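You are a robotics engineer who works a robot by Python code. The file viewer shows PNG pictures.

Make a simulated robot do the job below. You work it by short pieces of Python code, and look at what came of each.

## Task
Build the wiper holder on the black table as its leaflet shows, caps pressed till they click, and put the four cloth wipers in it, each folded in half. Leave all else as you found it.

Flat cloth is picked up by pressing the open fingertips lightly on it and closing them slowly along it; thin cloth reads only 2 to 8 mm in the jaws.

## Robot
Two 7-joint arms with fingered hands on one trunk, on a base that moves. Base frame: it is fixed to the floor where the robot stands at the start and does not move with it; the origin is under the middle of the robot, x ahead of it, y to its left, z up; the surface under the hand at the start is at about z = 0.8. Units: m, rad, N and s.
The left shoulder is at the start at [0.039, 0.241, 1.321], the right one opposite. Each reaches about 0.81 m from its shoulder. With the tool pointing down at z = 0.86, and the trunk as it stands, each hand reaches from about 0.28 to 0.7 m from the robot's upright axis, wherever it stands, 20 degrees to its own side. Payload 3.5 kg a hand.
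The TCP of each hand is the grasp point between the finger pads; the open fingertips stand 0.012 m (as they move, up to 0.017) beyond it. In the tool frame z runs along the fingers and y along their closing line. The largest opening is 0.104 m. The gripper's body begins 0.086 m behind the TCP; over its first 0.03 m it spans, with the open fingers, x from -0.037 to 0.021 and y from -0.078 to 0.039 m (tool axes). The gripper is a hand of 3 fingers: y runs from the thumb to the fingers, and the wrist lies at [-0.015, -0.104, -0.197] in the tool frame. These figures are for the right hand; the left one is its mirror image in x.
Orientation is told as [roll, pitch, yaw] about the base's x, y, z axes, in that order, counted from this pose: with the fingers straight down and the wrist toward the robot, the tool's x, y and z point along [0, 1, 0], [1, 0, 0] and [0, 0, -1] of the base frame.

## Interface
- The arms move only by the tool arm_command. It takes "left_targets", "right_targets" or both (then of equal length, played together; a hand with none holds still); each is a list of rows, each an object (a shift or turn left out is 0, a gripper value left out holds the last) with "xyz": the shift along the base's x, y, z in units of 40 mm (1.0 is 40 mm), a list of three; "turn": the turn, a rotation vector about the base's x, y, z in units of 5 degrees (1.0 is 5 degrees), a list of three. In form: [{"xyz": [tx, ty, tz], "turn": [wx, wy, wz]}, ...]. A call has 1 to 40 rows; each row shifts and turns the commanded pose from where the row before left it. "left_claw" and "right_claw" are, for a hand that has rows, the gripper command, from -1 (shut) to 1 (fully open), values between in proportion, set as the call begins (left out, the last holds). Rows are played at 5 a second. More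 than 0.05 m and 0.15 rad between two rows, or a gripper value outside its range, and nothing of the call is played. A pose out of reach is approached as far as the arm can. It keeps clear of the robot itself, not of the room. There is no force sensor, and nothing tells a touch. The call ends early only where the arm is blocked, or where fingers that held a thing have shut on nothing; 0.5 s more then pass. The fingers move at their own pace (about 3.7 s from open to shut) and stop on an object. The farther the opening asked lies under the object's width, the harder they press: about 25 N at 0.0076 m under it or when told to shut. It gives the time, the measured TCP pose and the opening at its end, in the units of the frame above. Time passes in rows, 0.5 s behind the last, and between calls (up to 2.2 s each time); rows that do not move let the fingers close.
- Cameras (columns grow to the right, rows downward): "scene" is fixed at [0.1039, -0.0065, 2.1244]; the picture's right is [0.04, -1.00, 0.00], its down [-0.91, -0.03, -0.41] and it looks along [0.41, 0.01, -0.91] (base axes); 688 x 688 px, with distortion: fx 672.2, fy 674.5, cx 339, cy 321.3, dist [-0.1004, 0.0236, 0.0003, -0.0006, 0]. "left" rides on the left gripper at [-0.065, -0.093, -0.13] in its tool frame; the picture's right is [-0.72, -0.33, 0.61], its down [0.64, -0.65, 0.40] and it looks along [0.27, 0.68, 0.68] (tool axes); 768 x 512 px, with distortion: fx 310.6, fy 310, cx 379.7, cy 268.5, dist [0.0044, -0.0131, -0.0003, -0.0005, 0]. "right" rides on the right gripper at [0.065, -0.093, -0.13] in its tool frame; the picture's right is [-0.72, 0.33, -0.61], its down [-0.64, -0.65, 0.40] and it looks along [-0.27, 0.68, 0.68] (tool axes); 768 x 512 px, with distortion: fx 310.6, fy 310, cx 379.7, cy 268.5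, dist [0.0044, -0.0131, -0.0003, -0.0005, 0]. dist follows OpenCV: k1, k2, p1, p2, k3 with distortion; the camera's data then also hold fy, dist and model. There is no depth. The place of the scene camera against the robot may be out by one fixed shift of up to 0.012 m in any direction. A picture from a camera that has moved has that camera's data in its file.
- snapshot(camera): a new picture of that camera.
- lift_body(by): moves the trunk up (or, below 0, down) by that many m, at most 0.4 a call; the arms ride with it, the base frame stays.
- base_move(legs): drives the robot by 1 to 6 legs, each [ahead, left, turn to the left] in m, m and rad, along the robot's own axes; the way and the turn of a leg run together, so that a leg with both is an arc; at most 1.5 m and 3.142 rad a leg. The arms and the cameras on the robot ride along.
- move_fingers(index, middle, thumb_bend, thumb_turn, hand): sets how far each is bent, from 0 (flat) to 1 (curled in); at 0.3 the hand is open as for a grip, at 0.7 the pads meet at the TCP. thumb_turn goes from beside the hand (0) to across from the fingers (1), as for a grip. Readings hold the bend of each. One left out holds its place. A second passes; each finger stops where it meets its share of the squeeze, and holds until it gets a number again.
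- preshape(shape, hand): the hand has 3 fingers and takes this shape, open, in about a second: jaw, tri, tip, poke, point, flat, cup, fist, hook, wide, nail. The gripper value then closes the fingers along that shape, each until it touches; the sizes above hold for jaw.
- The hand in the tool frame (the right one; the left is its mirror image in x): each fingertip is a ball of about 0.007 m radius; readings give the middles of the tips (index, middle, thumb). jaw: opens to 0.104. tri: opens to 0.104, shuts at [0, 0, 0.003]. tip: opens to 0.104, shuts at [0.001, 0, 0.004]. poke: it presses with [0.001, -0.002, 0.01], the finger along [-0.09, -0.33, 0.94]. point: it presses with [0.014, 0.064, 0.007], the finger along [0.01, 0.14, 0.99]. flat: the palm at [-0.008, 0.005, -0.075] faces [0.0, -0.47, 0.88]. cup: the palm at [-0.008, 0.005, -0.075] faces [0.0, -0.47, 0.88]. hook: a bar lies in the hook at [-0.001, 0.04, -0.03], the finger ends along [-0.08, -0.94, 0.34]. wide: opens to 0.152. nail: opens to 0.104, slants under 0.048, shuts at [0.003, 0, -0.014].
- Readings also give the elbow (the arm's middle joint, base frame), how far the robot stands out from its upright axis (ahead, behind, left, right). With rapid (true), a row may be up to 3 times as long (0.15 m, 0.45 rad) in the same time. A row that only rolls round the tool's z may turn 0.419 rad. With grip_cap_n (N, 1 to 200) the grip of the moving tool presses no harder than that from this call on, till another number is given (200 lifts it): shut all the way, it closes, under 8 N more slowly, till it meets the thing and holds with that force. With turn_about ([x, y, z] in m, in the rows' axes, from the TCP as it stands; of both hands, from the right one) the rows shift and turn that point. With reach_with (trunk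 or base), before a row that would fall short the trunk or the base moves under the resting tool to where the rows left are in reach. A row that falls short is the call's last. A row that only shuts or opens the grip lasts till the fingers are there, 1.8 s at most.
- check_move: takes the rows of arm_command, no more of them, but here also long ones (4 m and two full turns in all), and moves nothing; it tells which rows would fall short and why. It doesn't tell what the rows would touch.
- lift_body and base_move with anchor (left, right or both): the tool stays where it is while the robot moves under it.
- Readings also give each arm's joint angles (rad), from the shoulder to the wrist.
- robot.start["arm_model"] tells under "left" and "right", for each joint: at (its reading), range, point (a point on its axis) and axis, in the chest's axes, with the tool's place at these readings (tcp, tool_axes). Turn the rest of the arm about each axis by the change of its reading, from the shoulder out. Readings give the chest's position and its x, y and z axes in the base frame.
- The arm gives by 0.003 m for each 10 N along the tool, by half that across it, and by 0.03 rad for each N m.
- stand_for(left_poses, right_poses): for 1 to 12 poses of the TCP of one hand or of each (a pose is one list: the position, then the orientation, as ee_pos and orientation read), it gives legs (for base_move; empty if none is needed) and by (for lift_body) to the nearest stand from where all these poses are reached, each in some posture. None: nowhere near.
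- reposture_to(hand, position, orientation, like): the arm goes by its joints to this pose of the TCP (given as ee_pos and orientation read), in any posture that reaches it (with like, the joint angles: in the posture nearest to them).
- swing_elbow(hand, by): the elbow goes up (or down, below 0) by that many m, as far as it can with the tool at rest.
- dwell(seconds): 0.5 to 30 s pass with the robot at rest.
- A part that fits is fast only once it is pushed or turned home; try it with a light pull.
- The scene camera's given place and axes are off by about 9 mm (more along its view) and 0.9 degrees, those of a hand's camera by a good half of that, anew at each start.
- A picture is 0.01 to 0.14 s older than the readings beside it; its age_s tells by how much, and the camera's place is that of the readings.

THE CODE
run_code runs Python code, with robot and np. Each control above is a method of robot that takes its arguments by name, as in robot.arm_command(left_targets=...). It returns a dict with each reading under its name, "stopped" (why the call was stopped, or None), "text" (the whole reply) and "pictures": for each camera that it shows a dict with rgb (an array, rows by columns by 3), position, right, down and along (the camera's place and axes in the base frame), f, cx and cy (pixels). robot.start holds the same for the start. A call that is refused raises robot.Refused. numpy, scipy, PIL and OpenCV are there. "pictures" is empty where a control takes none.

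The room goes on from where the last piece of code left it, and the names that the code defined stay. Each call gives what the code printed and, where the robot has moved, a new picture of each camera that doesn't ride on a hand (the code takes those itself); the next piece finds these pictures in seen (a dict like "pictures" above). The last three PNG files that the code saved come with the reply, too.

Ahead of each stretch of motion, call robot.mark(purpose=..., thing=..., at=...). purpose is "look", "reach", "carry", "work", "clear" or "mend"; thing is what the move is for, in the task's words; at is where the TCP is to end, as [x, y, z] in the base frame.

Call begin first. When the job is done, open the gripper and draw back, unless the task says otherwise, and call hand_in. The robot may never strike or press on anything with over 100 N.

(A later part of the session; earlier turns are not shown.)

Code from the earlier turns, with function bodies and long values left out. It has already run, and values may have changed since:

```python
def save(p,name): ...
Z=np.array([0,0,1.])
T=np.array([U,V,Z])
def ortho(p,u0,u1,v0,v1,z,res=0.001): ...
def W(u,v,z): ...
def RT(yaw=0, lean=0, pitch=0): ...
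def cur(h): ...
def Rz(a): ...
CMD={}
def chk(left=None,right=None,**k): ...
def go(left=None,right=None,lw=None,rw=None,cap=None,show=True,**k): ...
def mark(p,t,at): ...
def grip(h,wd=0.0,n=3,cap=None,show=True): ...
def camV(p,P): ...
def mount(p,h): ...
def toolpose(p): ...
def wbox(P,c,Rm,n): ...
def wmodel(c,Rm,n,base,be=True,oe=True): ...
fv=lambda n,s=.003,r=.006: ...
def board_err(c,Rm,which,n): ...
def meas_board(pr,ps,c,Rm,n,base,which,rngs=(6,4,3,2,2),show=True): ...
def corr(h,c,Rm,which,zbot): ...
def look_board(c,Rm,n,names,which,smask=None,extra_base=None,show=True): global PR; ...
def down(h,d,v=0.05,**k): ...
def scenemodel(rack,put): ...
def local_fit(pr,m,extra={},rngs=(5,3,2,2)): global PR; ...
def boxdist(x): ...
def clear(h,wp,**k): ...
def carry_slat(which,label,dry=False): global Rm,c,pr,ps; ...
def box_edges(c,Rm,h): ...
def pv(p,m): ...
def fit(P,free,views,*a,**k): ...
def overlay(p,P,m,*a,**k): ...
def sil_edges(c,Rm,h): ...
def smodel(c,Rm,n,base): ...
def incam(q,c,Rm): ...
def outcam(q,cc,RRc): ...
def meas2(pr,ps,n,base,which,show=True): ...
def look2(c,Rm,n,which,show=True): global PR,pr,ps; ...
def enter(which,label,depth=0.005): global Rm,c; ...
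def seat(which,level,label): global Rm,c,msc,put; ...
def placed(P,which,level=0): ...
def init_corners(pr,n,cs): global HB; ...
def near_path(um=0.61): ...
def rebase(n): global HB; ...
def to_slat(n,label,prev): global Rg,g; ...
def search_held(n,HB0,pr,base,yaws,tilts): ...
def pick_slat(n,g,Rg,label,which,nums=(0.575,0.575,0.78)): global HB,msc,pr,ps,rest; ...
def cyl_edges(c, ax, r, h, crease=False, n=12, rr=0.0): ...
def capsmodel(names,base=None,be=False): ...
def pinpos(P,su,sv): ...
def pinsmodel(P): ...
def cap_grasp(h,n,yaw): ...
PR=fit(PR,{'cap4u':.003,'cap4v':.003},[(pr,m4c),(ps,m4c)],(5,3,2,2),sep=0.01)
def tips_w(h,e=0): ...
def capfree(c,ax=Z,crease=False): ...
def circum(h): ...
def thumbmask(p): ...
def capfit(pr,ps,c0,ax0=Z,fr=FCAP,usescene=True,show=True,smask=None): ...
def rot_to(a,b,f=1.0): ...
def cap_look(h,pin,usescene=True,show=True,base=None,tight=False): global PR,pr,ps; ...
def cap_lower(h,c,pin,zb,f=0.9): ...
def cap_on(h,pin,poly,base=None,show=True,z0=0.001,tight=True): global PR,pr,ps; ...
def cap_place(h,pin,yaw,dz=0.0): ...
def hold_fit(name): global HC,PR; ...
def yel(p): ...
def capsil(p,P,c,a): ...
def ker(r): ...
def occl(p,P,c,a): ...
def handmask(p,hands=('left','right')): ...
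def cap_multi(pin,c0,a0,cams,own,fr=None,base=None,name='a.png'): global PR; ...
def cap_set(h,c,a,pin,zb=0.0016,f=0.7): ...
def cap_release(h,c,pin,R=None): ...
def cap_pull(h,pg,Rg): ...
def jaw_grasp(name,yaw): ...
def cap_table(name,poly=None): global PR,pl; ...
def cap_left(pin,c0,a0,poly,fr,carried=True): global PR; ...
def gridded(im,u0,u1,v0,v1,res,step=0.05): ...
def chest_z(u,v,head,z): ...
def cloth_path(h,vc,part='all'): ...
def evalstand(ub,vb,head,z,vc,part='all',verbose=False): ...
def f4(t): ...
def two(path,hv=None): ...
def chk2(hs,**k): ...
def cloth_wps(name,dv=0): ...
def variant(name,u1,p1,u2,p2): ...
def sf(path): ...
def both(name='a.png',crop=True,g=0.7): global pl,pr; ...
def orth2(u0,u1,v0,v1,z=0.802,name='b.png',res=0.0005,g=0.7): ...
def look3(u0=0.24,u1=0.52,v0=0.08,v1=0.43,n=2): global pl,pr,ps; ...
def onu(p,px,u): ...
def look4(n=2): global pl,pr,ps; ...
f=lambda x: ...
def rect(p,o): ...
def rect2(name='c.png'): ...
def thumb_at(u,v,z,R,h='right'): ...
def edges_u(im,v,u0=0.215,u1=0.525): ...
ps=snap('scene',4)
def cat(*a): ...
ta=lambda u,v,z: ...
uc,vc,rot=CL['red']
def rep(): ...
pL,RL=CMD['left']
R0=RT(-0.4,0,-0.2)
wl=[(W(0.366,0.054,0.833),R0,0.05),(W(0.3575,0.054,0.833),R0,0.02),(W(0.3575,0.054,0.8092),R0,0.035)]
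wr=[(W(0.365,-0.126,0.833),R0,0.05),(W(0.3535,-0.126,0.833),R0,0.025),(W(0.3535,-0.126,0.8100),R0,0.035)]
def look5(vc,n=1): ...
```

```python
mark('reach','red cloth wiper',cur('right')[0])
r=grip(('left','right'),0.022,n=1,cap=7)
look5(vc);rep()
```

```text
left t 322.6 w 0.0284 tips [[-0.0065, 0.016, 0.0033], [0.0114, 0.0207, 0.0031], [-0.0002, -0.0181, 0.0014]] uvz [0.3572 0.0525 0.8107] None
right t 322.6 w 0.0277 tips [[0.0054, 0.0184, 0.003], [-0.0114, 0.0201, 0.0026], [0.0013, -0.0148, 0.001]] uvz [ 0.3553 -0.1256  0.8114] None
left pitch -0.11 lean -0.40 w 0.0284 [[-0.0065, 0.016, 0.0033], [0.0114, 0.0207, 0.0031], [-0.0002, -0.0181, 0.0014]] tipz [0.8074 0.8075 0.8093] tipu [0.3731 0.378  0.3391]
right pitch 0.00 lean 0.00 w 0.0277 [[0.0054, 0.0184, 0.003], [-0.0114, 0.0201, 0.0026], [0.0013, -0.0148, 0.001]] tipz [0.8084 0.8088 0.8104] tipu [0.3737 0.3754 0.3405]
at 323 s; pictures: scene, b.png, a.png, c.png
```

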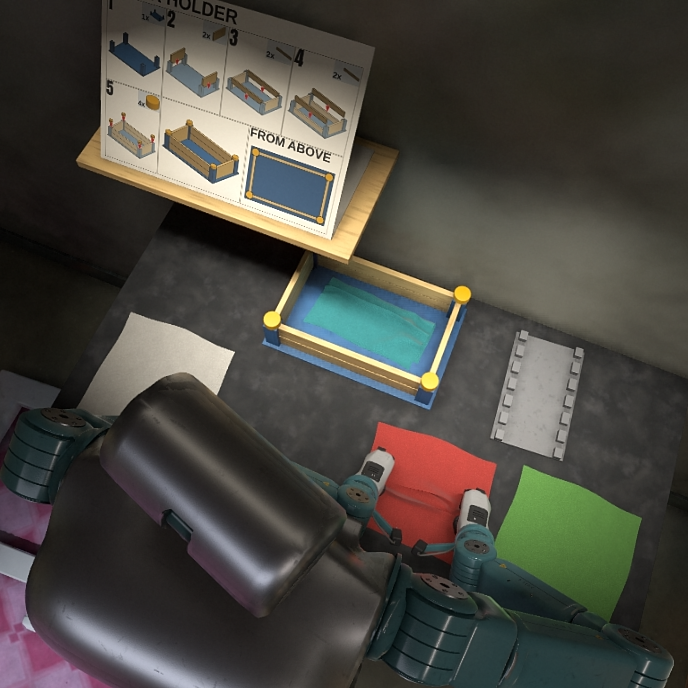

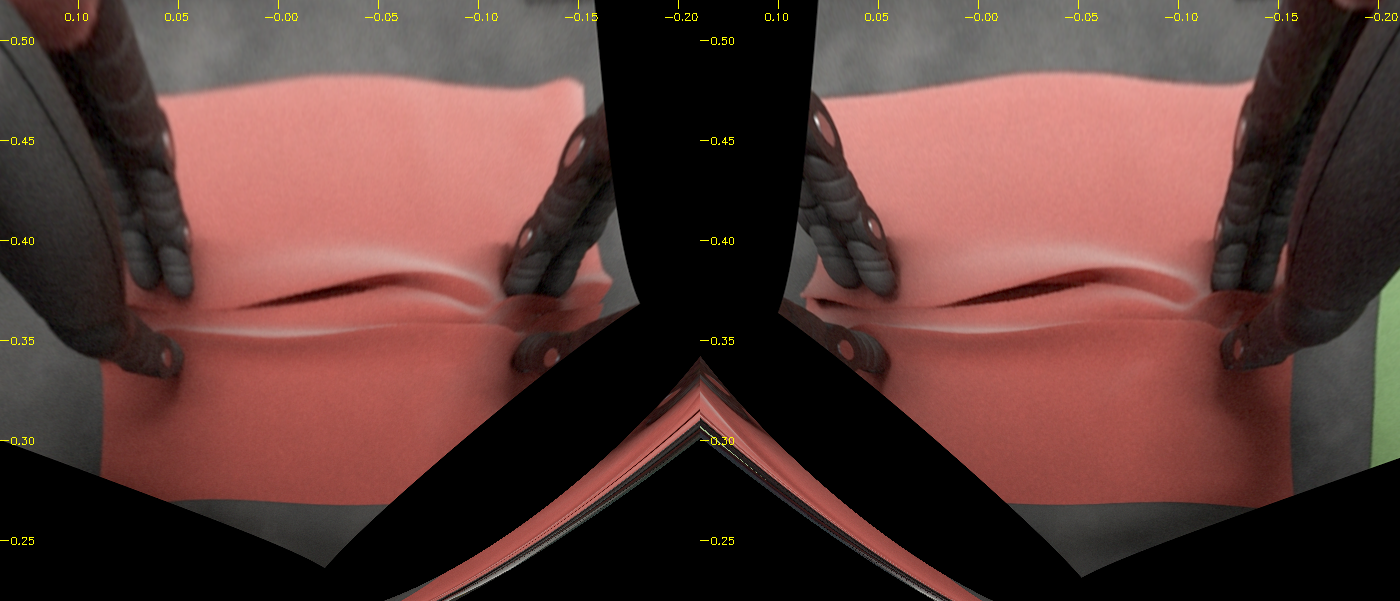

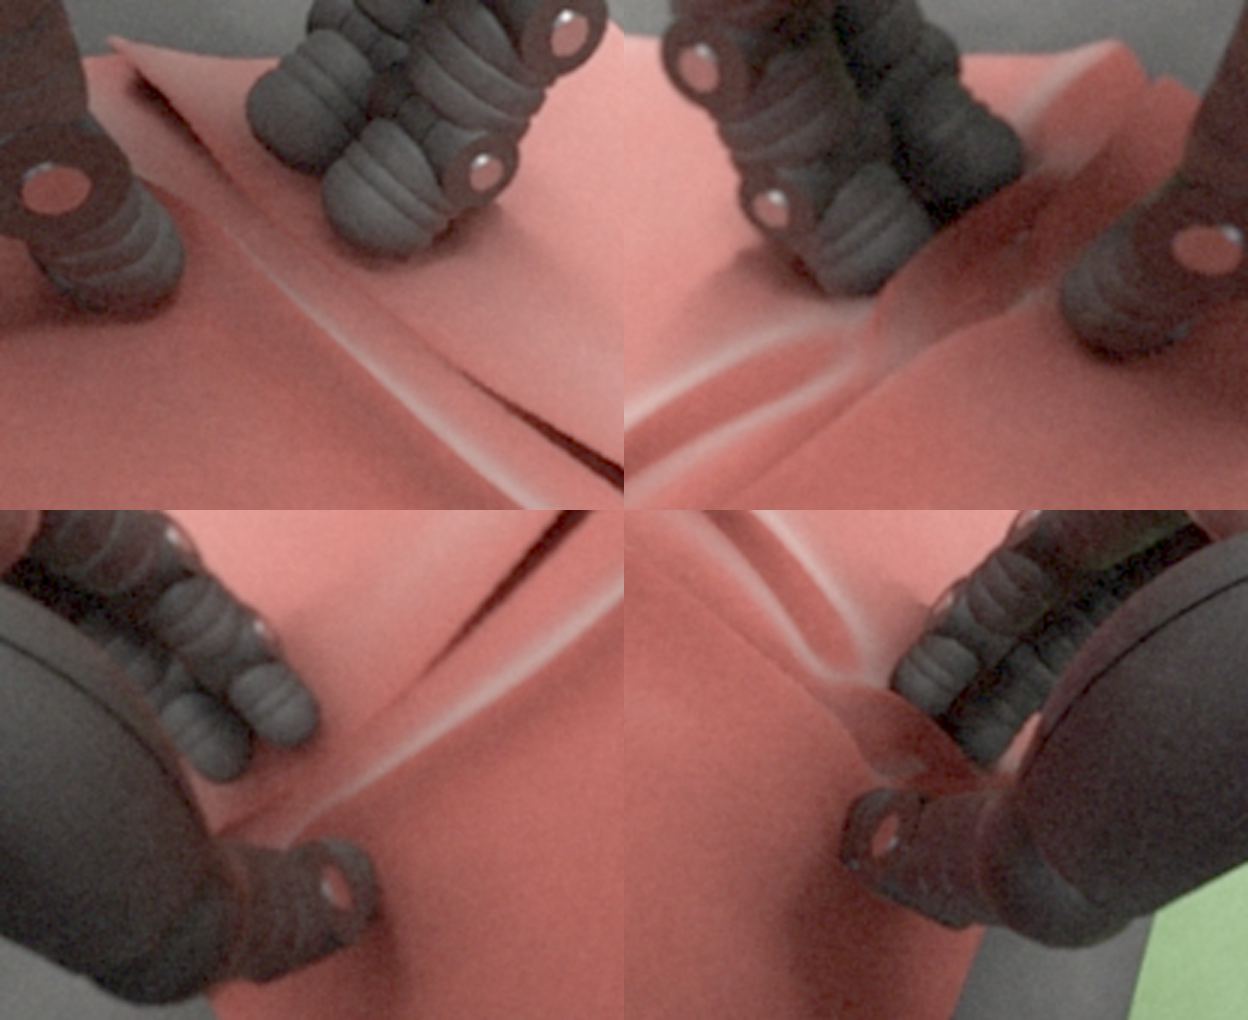

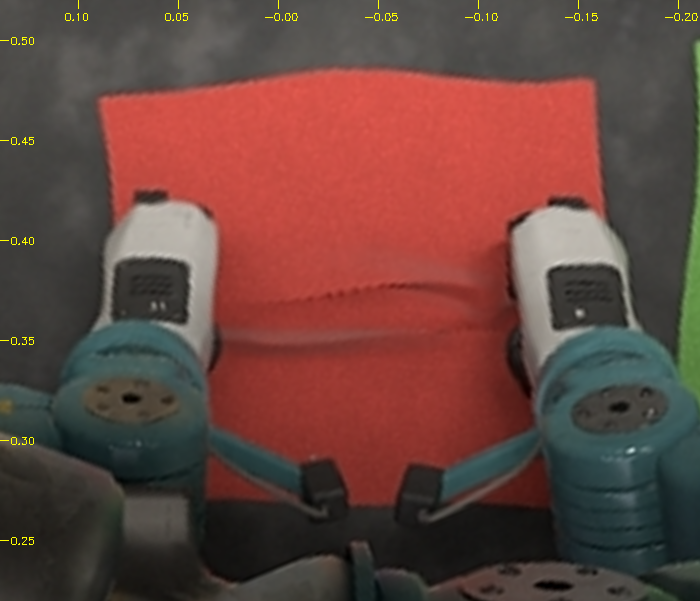

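```python
mark('mend','red cloth wiper',cur('right')[0])
r=grip(('left','right'),0.088,n=1,cap=25)
look5(vc);rep()
```

```text
left t 324.0 w 0.0937 tips [[-0.0047, 0.0527, 0.0039], [0.0111, 0.0609, 0.0015], [-0.0006, -0.0534, 0.0034]] uvz [0.3581 0.0534 0.8101] None
right t 324.0 w 0.0904 tips [[0.0058, 0.0537, 0.0029], [-0.0102, 0.0602, 0.0018], [0.0001, -0.0524, 0.0035]] uvz [ 0.3535 -0.1258  0.8107] None
left pitch 0.11 lean -0.17 w 0.0937 [[-0.0047, 0.0527, 0.0039], [0.0111, 0.0609, 0.0015], [-0.0006, -0.0534, 0.0034]] tipz [0.8063 0.8087 0.8066] tipu [0.4107 0.419  0.3047]
right pitch -0.11 lean -0.00 w 0.0904 [[0.0058, 0.0537, 0.0029], [-0.0102, 0.0602, 0.0018], [0.0001, -0.0524, 0.0035]] tipz [0.8077 0.8088 0.8073] tipu [0.4073 0.4137 0.3011]
at 324 s; pictures: scene, b.png, a.png, c.png
```

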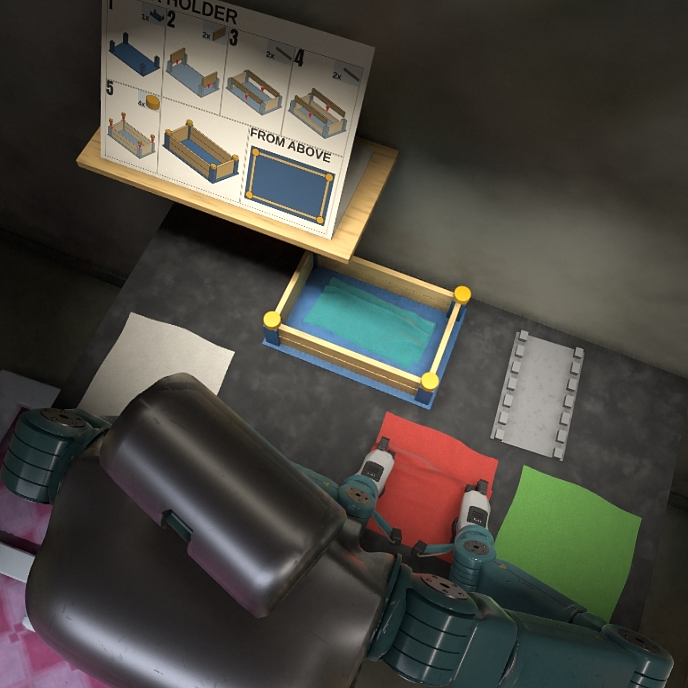

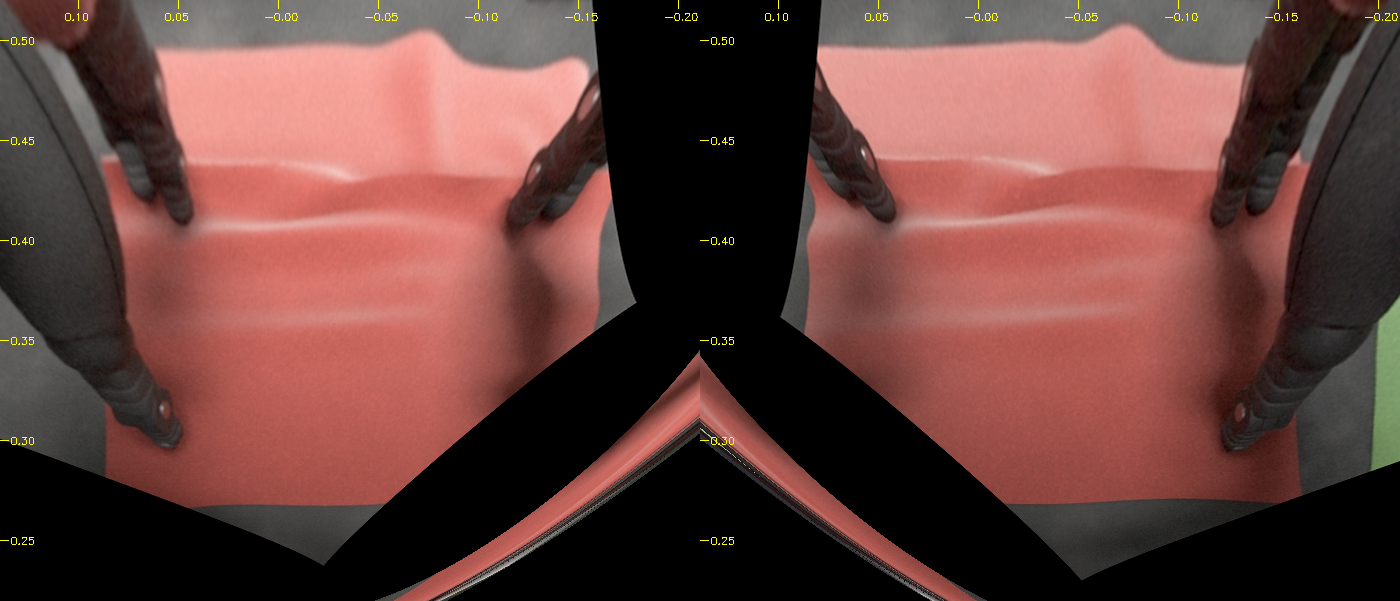

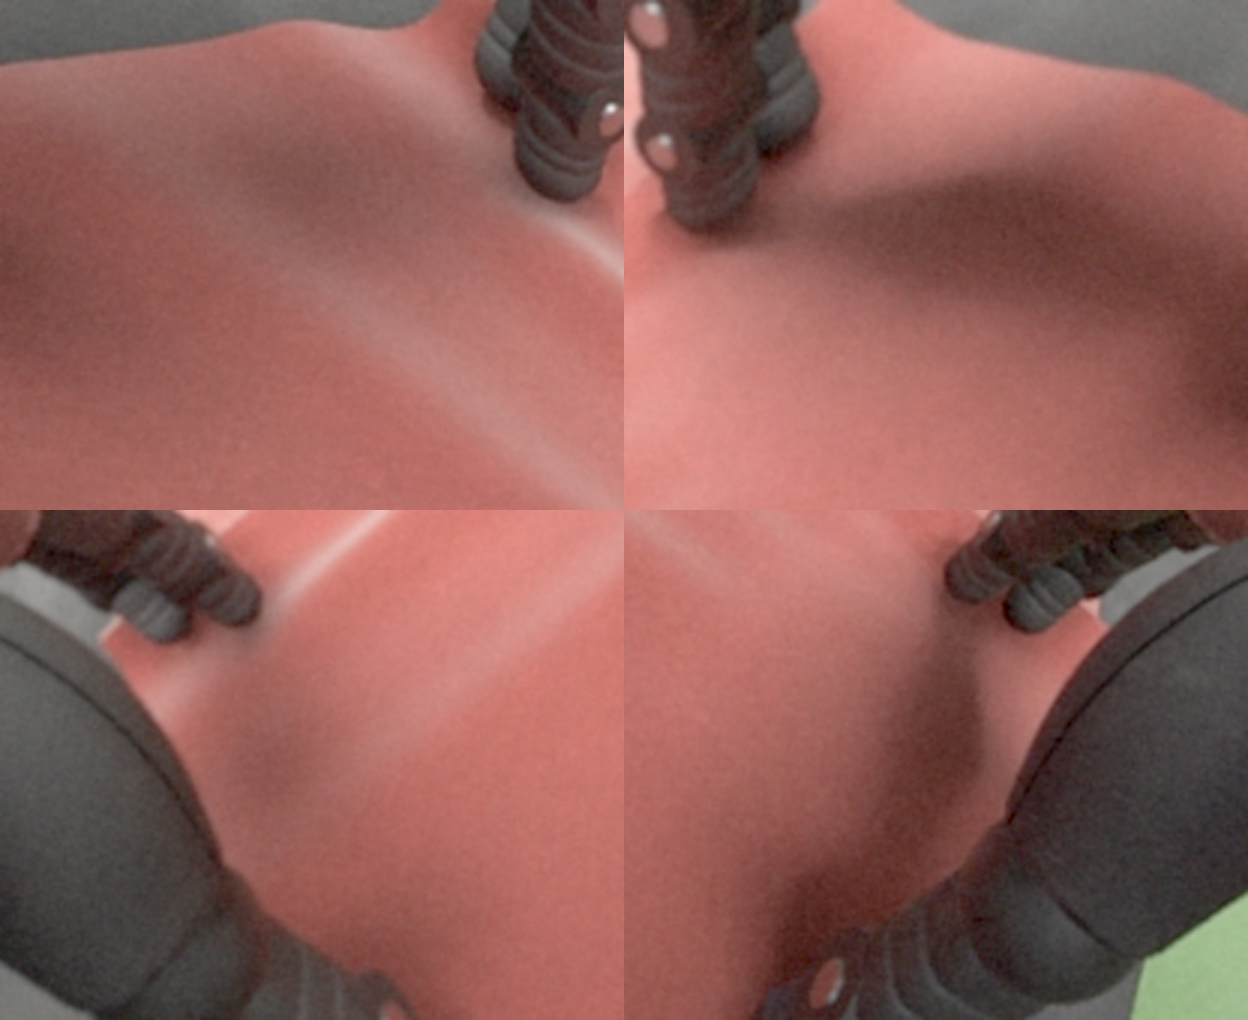

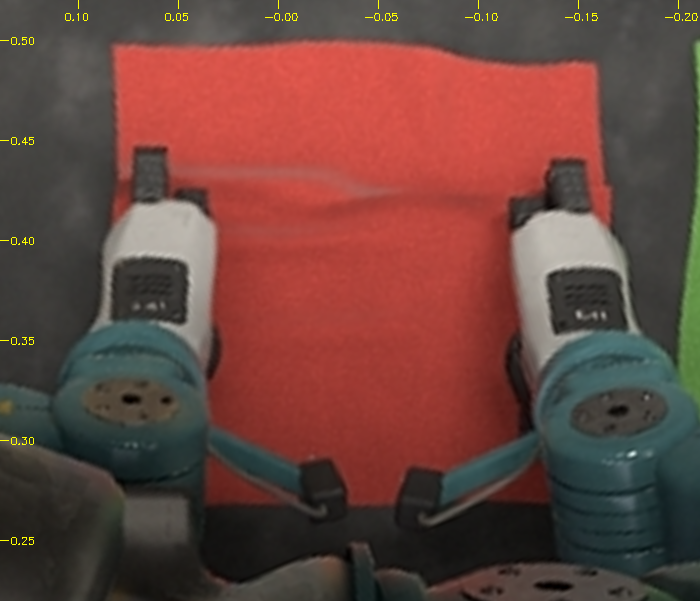

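```python
print(CMD.keys(), {h:T@CMD[h][0] for h in CMD})
for v_ in (0.05,0.0,-0.05,-0.1,-0.125):
    print(v_,edges_u(camV(ps,PR),v_))
```

```text
dict_keys(['left', 'right']) {'left': array([0.3575, 0.054 , 0.8092]), 'right': array([ 0.3535, -0.126 ,  0.81  ])}
0.05 (np.float64(0.49750000000000305), np.float64(0.24850000000003047))
0.0 (np.float64(0.49850000000000294), np.float64(0.2675000000000284))
-0.05 (np.float64(0.4990000000000029), np.float64(0.26700000000002844))
-0.1 (np.float64(0.4905000000000038), np.float64(0.22050000000003356))
-0.125 (np.float64(0.4880000000000041), np.float64(0.26850000000002827))
at 324 s; pictures: none, as the robot has not moved
```

```python
un=0.379
R0=RT(-0.4,0,-0.2)
hs={'left':[(W(0.358,0.054,0.817),R0,0.04),(W(un,0.054,0.817),R0,0.016),(W(un,0.054,0.8092),R0,0.02)],
    'right':[(W(0.355,-0.126,0.818),R0,0.04),(W(un,-0.126,0.818),R0,0.018),(W(un,-0.126,0.810),R0,0.02)]}
mark('reach','red cloth wiper',W(un,-0.126,0.81))
r=go(**hs,lw=0.042,rw=0.042,sm=1)
look5(vc);rep()
```

```text
left t 325.2 n 10 uvz [0.3657 0.0534 0.8162] err mm [-13.3  -0.6   7. ] rot err deg [-0.12 -0.08  0.03] w 0.038 el [0.25 0.35 1.05] q [ 0.48 -0.13 -1.59  1.39 -0.21 -1.53  1.6 ]
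right t 325.2 n 10 uvz [ 0.364  -0.1262  0.8177] err mm [-15.   -0.2   7.7] rot err deg [0.   0.09 0.14] w 0.0459 el [ 0.18 -0.34  1.2 ] q [ 0.44  1.2  -1.54  2.08 -0.29 -0.9   1.74]
STOPPED stopped in row 4 (right hand): the held thing left the tool; the commanded pose is now the measured one time: 325.2
left_ee_pos: [0.3626, -0.0714, 0.8162]
left_orientation: [-0.002, 0.002, -0.346]
left_gripper_width: 0.038
left_shape: jaw
left_bend: [0.54, 0.54, 0.55, 1.0]
left_fingertips: [[-0.0058, 0.0274, 0.0037], [0.011, 0.0289, 0.0038], [-0.0006, -0.0278, 0.0026]]
left_joint angles: [0.483, -0.134, -1.59, 1.391, -0.211, -1.529, 1.6]
left_elbow: [0.352, 0.243, 1.053]
right_ee_pos: [0.3012, -0.2402, 0.8177]
right_orientation: [0.0, 0.005, -0.344]
right_gripper_width: 0.0459
right_shape: jaw
right_bend: [0.5, 0.49, 0.55, 1.0]
right_fingertips: [[0.0062, 0.0326, 0.0041], [-0.0118, 0.0358, 0.0044], [-0.0001, -0.0264, 0.0027]]
right_joint angles: [0.442, 1.203, -1.538, 2.082, -0.286, -0.895, 1.737]
right_elbow: [0.054, -0.376, 1.197]
left joints allow a turn about the tool's z of: [1.571, 0.0]
right joints allow a turn about the tool's z of: [2.094, -5.411]
trunk travel left (down, up): [-0.417, 0.337]
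robot x, y, heading: [0.1376, 0.1368, -0.348]
stands out: [0.35, 0.24, 0.3, 0.58]
chest position: [0.1595, 0.13, 1.3227]
chest axes: [[0.9392, -0.3392, -0.0532], [0.3397, 0.9406, -0.0001], [0.0501, -0.018, 0.9986]]
stopped in row 4 (right hand): the held thing left the tool; the commanded pose is now the measured one
left pitch -0.11 lean -0.11 w 0.038 [[-0.0058, 0.0274, 0.0037], [0.011, 0.0289, 0.0038], [-0.0006, -0.0278, 0.0026]] tipz [0.8125 0.8123 0.8137] tipu [0.393  0.3946 0.3379]
right pitch -0.29 lean 0.00 w 0.0459 [[0.0062, 0.0326, 0.0041], [-0.0118, 0.0358, 0.0044], [-0.0001, -0.0264, 0.0027]] tipz [0.8134 0.8131 0.8151] tipu [0.3966 0.3997 0.3376]
at 325 s; pictures: scene, b.png, a.png, c.png
```

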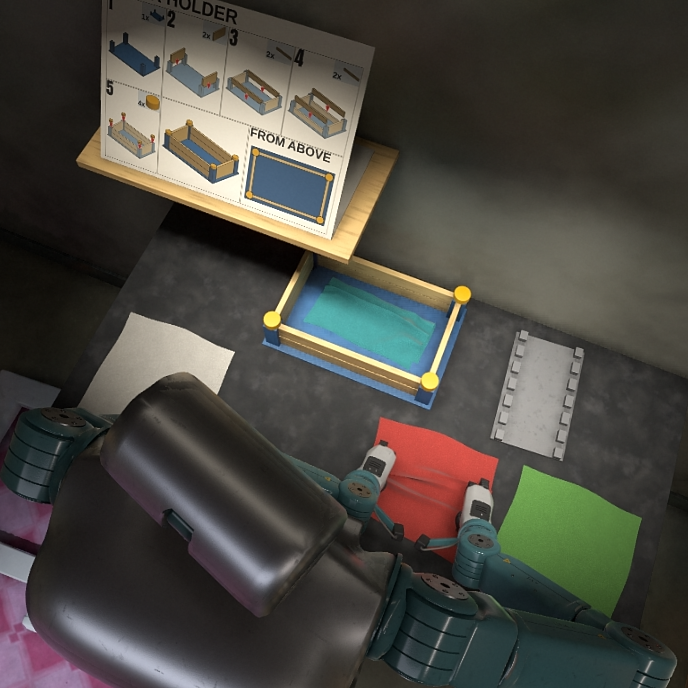

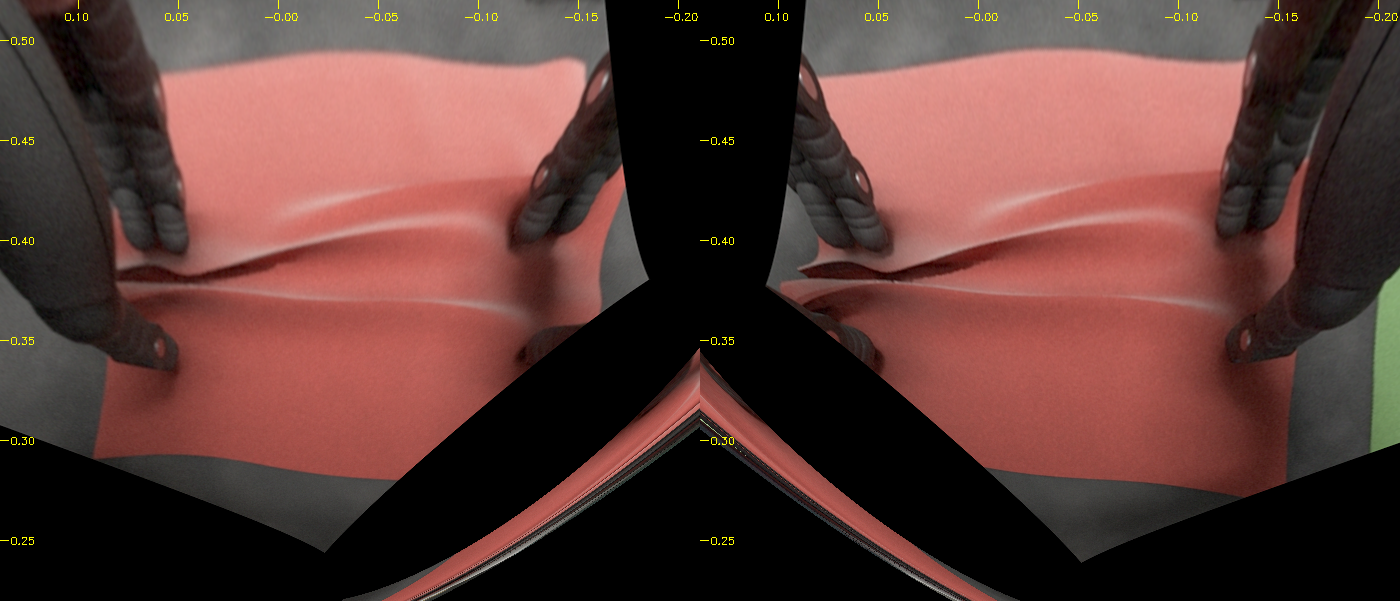

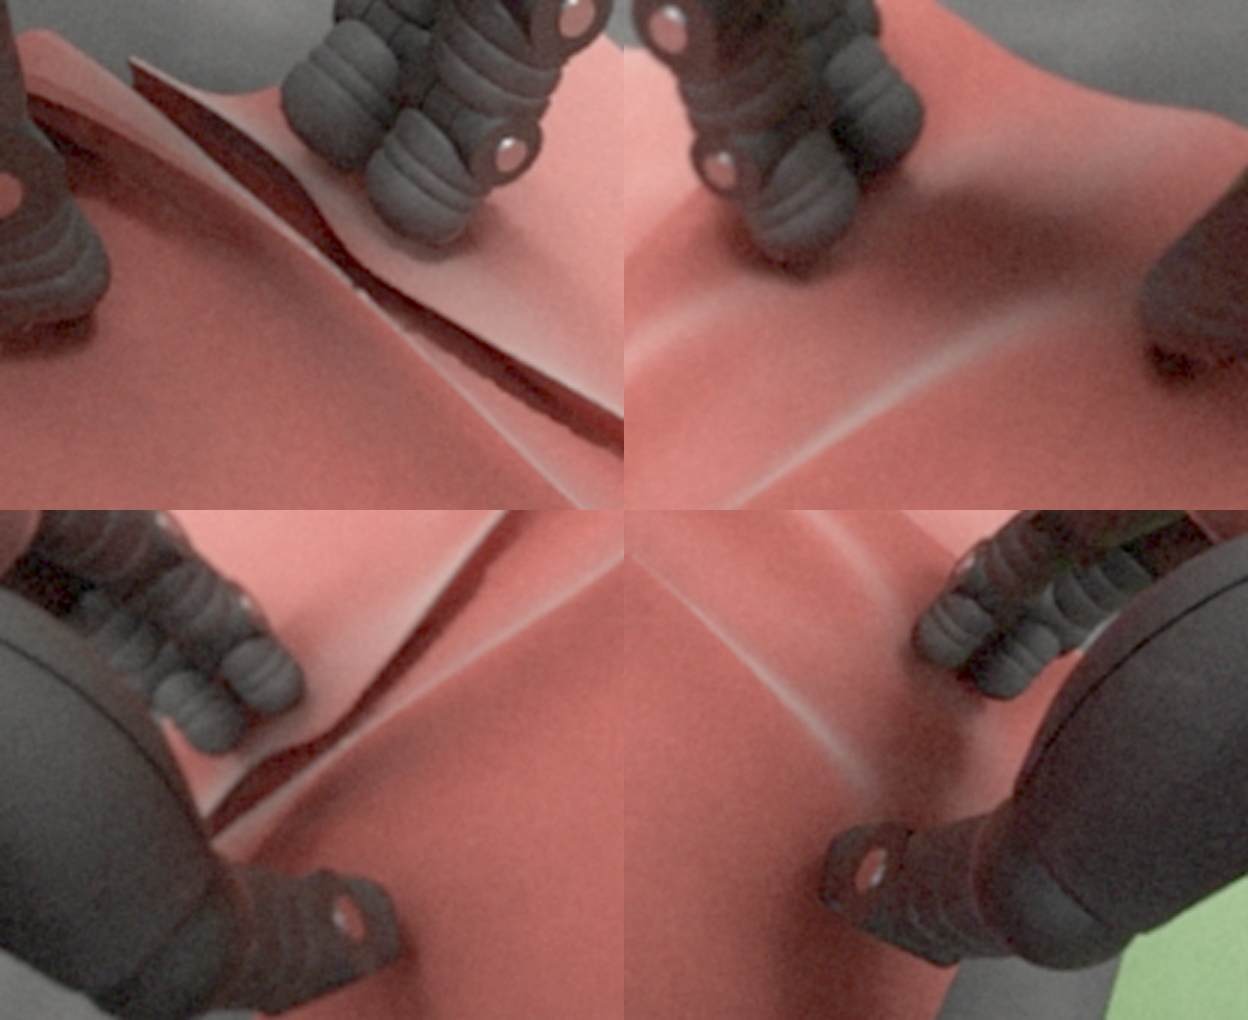

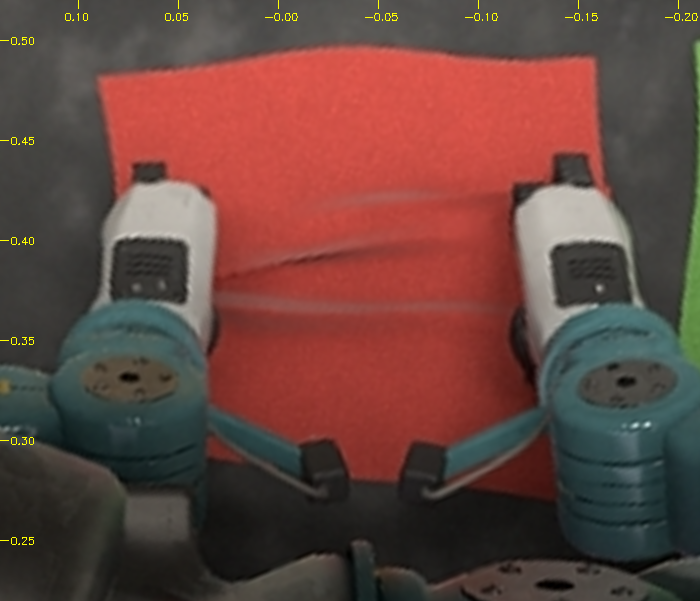

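```python
R5=RT(-0.4,0,-6)
# fingertip centres ~0.8052 commanded
zl=0.8052+0.004+0.028*np.sin(np.radians(6)); zr=0.806+0.004+0.034*np.sin(np.radians(6))
hs={'left':[(W(0.368,0.054,zl),R5,0.03),(W(0.432,0.054,zl),R5,0.05),(W(0.430,0.054,0.826),R5,0.05),(W(0.404,0.054,0.824),R0,0.06)],
    'right':[(W(0.368,-0.126,zr),R5,0.03),(W(0.398,-0.126,zr),R5,0.024),(W(0.397,-0.126,0.826),R5,0.05),(W(0.396,-0.126,0.824),R0,0.06)]}
print(zl,zr)
print(chk2(hs))
```

```text
0.8121267969714944 0.8135539677511002
13 rows; ['every row is in reach']
None
at 325 s; pictures: scene
```

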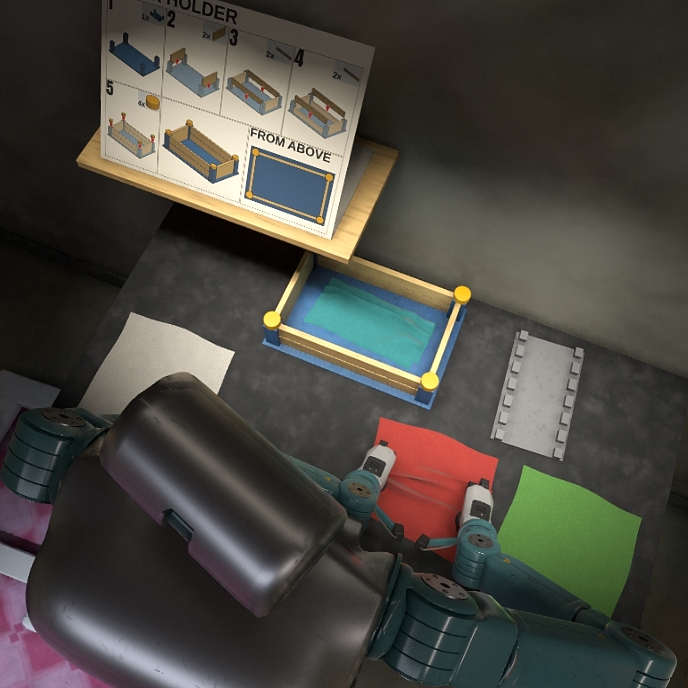

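```python
R4=RT(-0.4,0,-4); s4=np.sin(np.radians(4))
zl=0.8052+0.004+0.028*s4; zr=0.806+0.004+0.034*np.sin(np.radians(6))
mark('mend','red cloth wiper',W(0.40,-0.126,0.824))
r=go(left=[(W(0.367,0.054,zl),R4,0.03)],right=[(W(0.366,-0.126,zr),R5,0.03)],sm=1,show=False)
rep()
zl2=0.8052+0.003+0.056*s4
r=go(left=[(W(0.385,0.054,zl2),R4,0.045),(W(0.405,0.054,zl2),R4,0.035),(W(0.404,0.054,0.828),R0,0.05)],
     right=[(W(0.380,-0.126,zr),R5,0.035),(W(0.394,-0.126,zr),R5,0.025),(W(0.394,-0.126,0.828),R0,0.05)],lw=0.088,sm=1)
look5(vc);rep()
```

```text
left pitch -3.72 lean -0.29 w 0.0403 [[-0.0055, 0.0277, 0.004], [0.011, 0.0289, 0.0038], [0.0001, -0.0283, 0.0032]] tipz [0.8075 0.8076 0.8119] tipu [0.3945 0.3959 0.3387]
right pitch -5.79 lean 0.00 w 0.0406 [[0.0054, 0.0258, 0.0035], [-0.0111, 0.0286, 0.002], [0.0004, -0.0261, 0.0033]] tipz [0.8085 0.8097 0.8139] tipu [0.3913 0.3942 0.3397]
left t 327.7 n 7 uvz [0.4032 0.054  0.8279] err mm [-0.8  0.  -0.1] rot err deg [-0.11  0.03  0.08] w 0.0891 el [0.27 0.35 1.06] q [ 0.54 -0.14 -1.52  1.36 -0.17 -1.49  1.53]
right t 327.7 n 7 uvz [ 0.3935 -0.1262  0.8281] err mm [-0.5 -0.2  0.1] rot err deg [0.12 0.2  0.25] w 0.0429 el [ 0.19 -0.34  1.2 ] q [ 0.5   1.19 -1.5   2.06 -0.16 -0.87  1.64]
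left pitch -0.23 lean -0.11 w 0.0891 [[-0.0055, 0.0501, 0.0036], [0.011, 0.0524, 0.0042], [-0.0001, -0.0521, 0.0024]] tipz [0.8241 0.8235 0.8257] tipu [0.4533 0.4557 0.3511]
right pitch -0.40 lean 0.11 w 0.0429 [[0.0062, 0.0289, 0.0043], [-0.012, 0.0279, 0.0038], [0.0001, -0.0289, 0.002]] tipz [0.8236 0.8241 0.8263] tipu [0.4224 0.4213 0.3646]
at 328 s; pictures: scene, b.png, a.png, c.png
```

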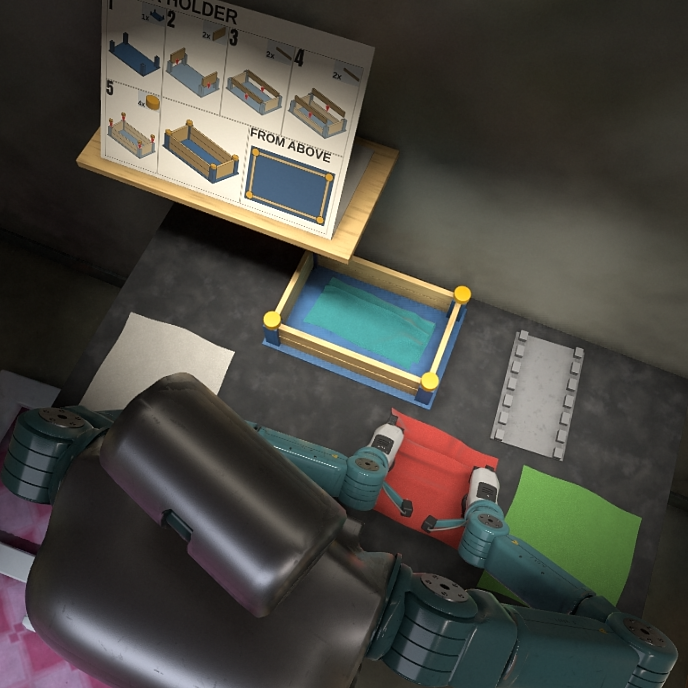

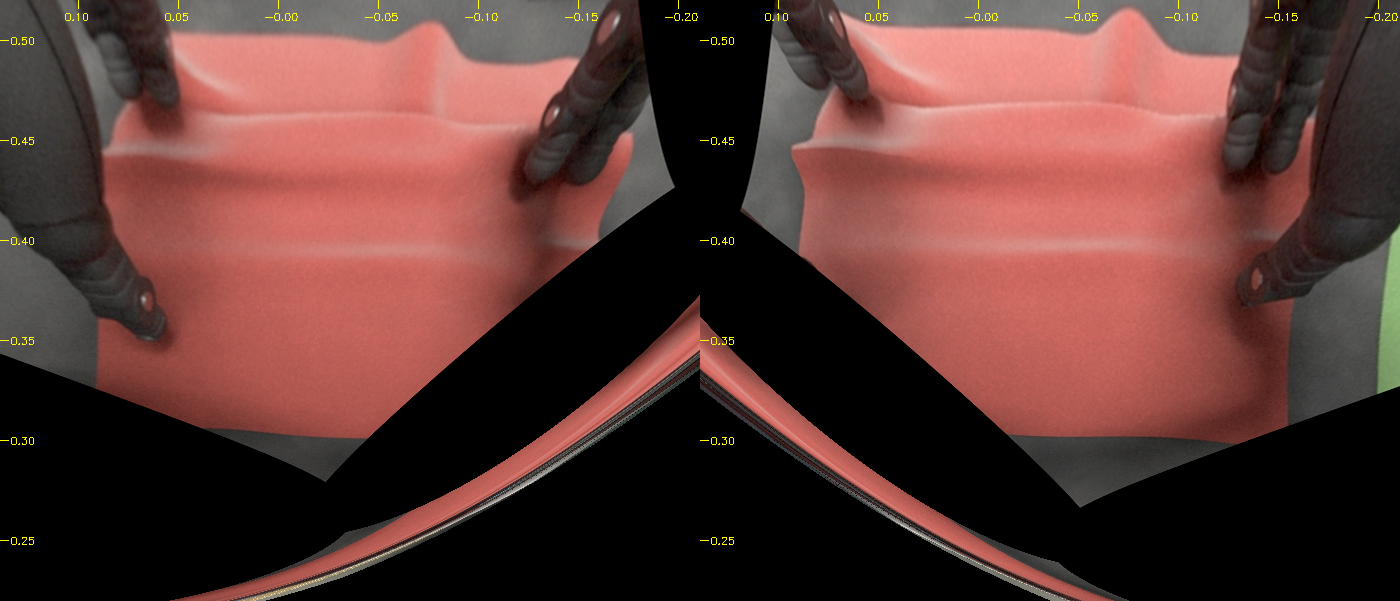

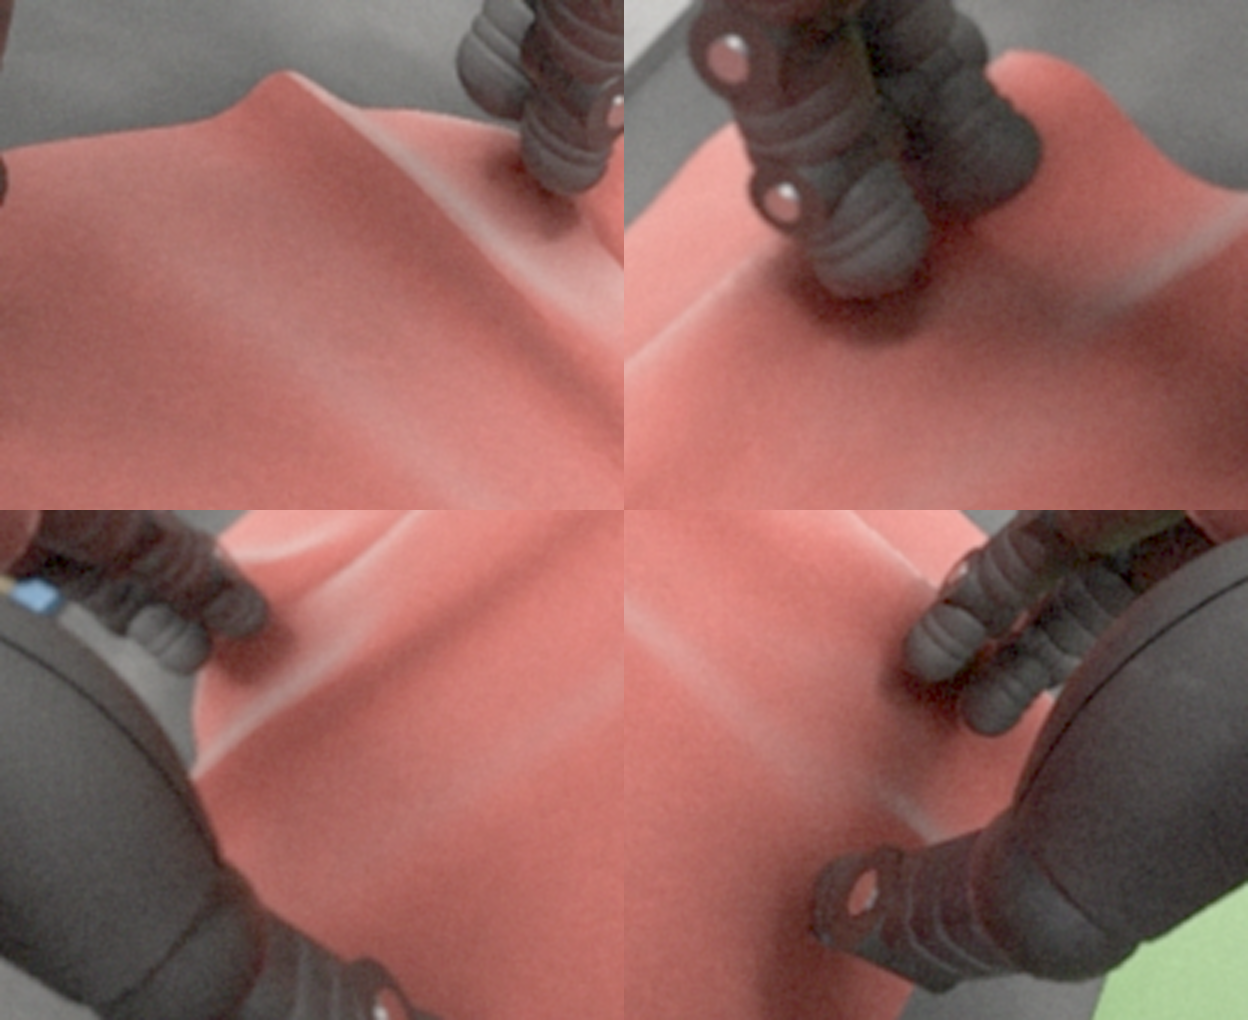

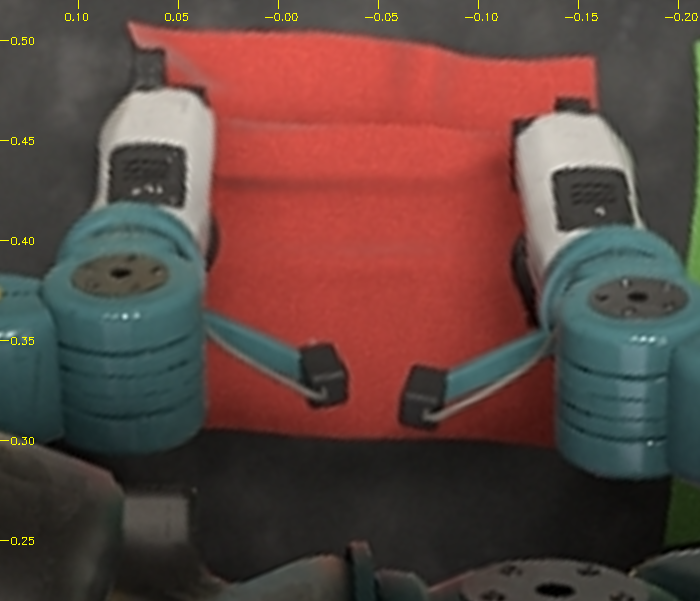

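```python
ul,ur=0.415,0.408
mark('reach','red cloth wiper',W(ur,-0.126,0.81))
r=go(left=[(W(ul,0.054,0.827),R0,0.015),(W(ul,0.054,0.8092),R0,0.03)],
     right=[(W(ur,-0.126,0.827),R0,0.018),(W(ur,-0.126,0.810),R0,0.03)],lw=0.042,sm=1)
look5(vc);rep()
```

```text
left t 329.6 n 7 uvz [0.415  0.0541 0.8111] err mm [-0.   0.1  1.9] rot err deg [-0.12 -0.08  0.08] w 0.0419 el [0.27 0.34 1.06] q [ 0.55 -0.15 -1.52  1.27 -0.15 -1.41  1.55]
right t 329.6 n 7 uvz [ 0.4092 -0.1255  0.8123] err mm [1.2 0.5 2.3] rot err deg [ 0.11 -0.37  0.25] w 0.0432 el [ 0.19 -0.33  1.18] q [ 0.5   1.14 -1.48  1.97 -0.16 -0.83  1.64]
left pitch -0.11 lean -0.11 w 0.0419 [[-0.0063, 0.0268, 0.0038], [0.0114, 0.0269, 0.0032], [-0.0001, -0.0278, 0.0028]] tipz [0.8073 0.8078 0.8084] tipu [0.4417 0.4419 0.3872]
right pitch 0.17 lean 0.11 w 0.0432 [[0.0068, 0.0281, 0.0034], [-0.0105, 0.0273, 0.0027], [0.0001, -0.0289, 0.002]] tipz [0.809  0.8097 0.8102] tipu [0.4374 0.4365 0.3803]
at 330 s; pictures: scene, b.png, a.png, c.png
```

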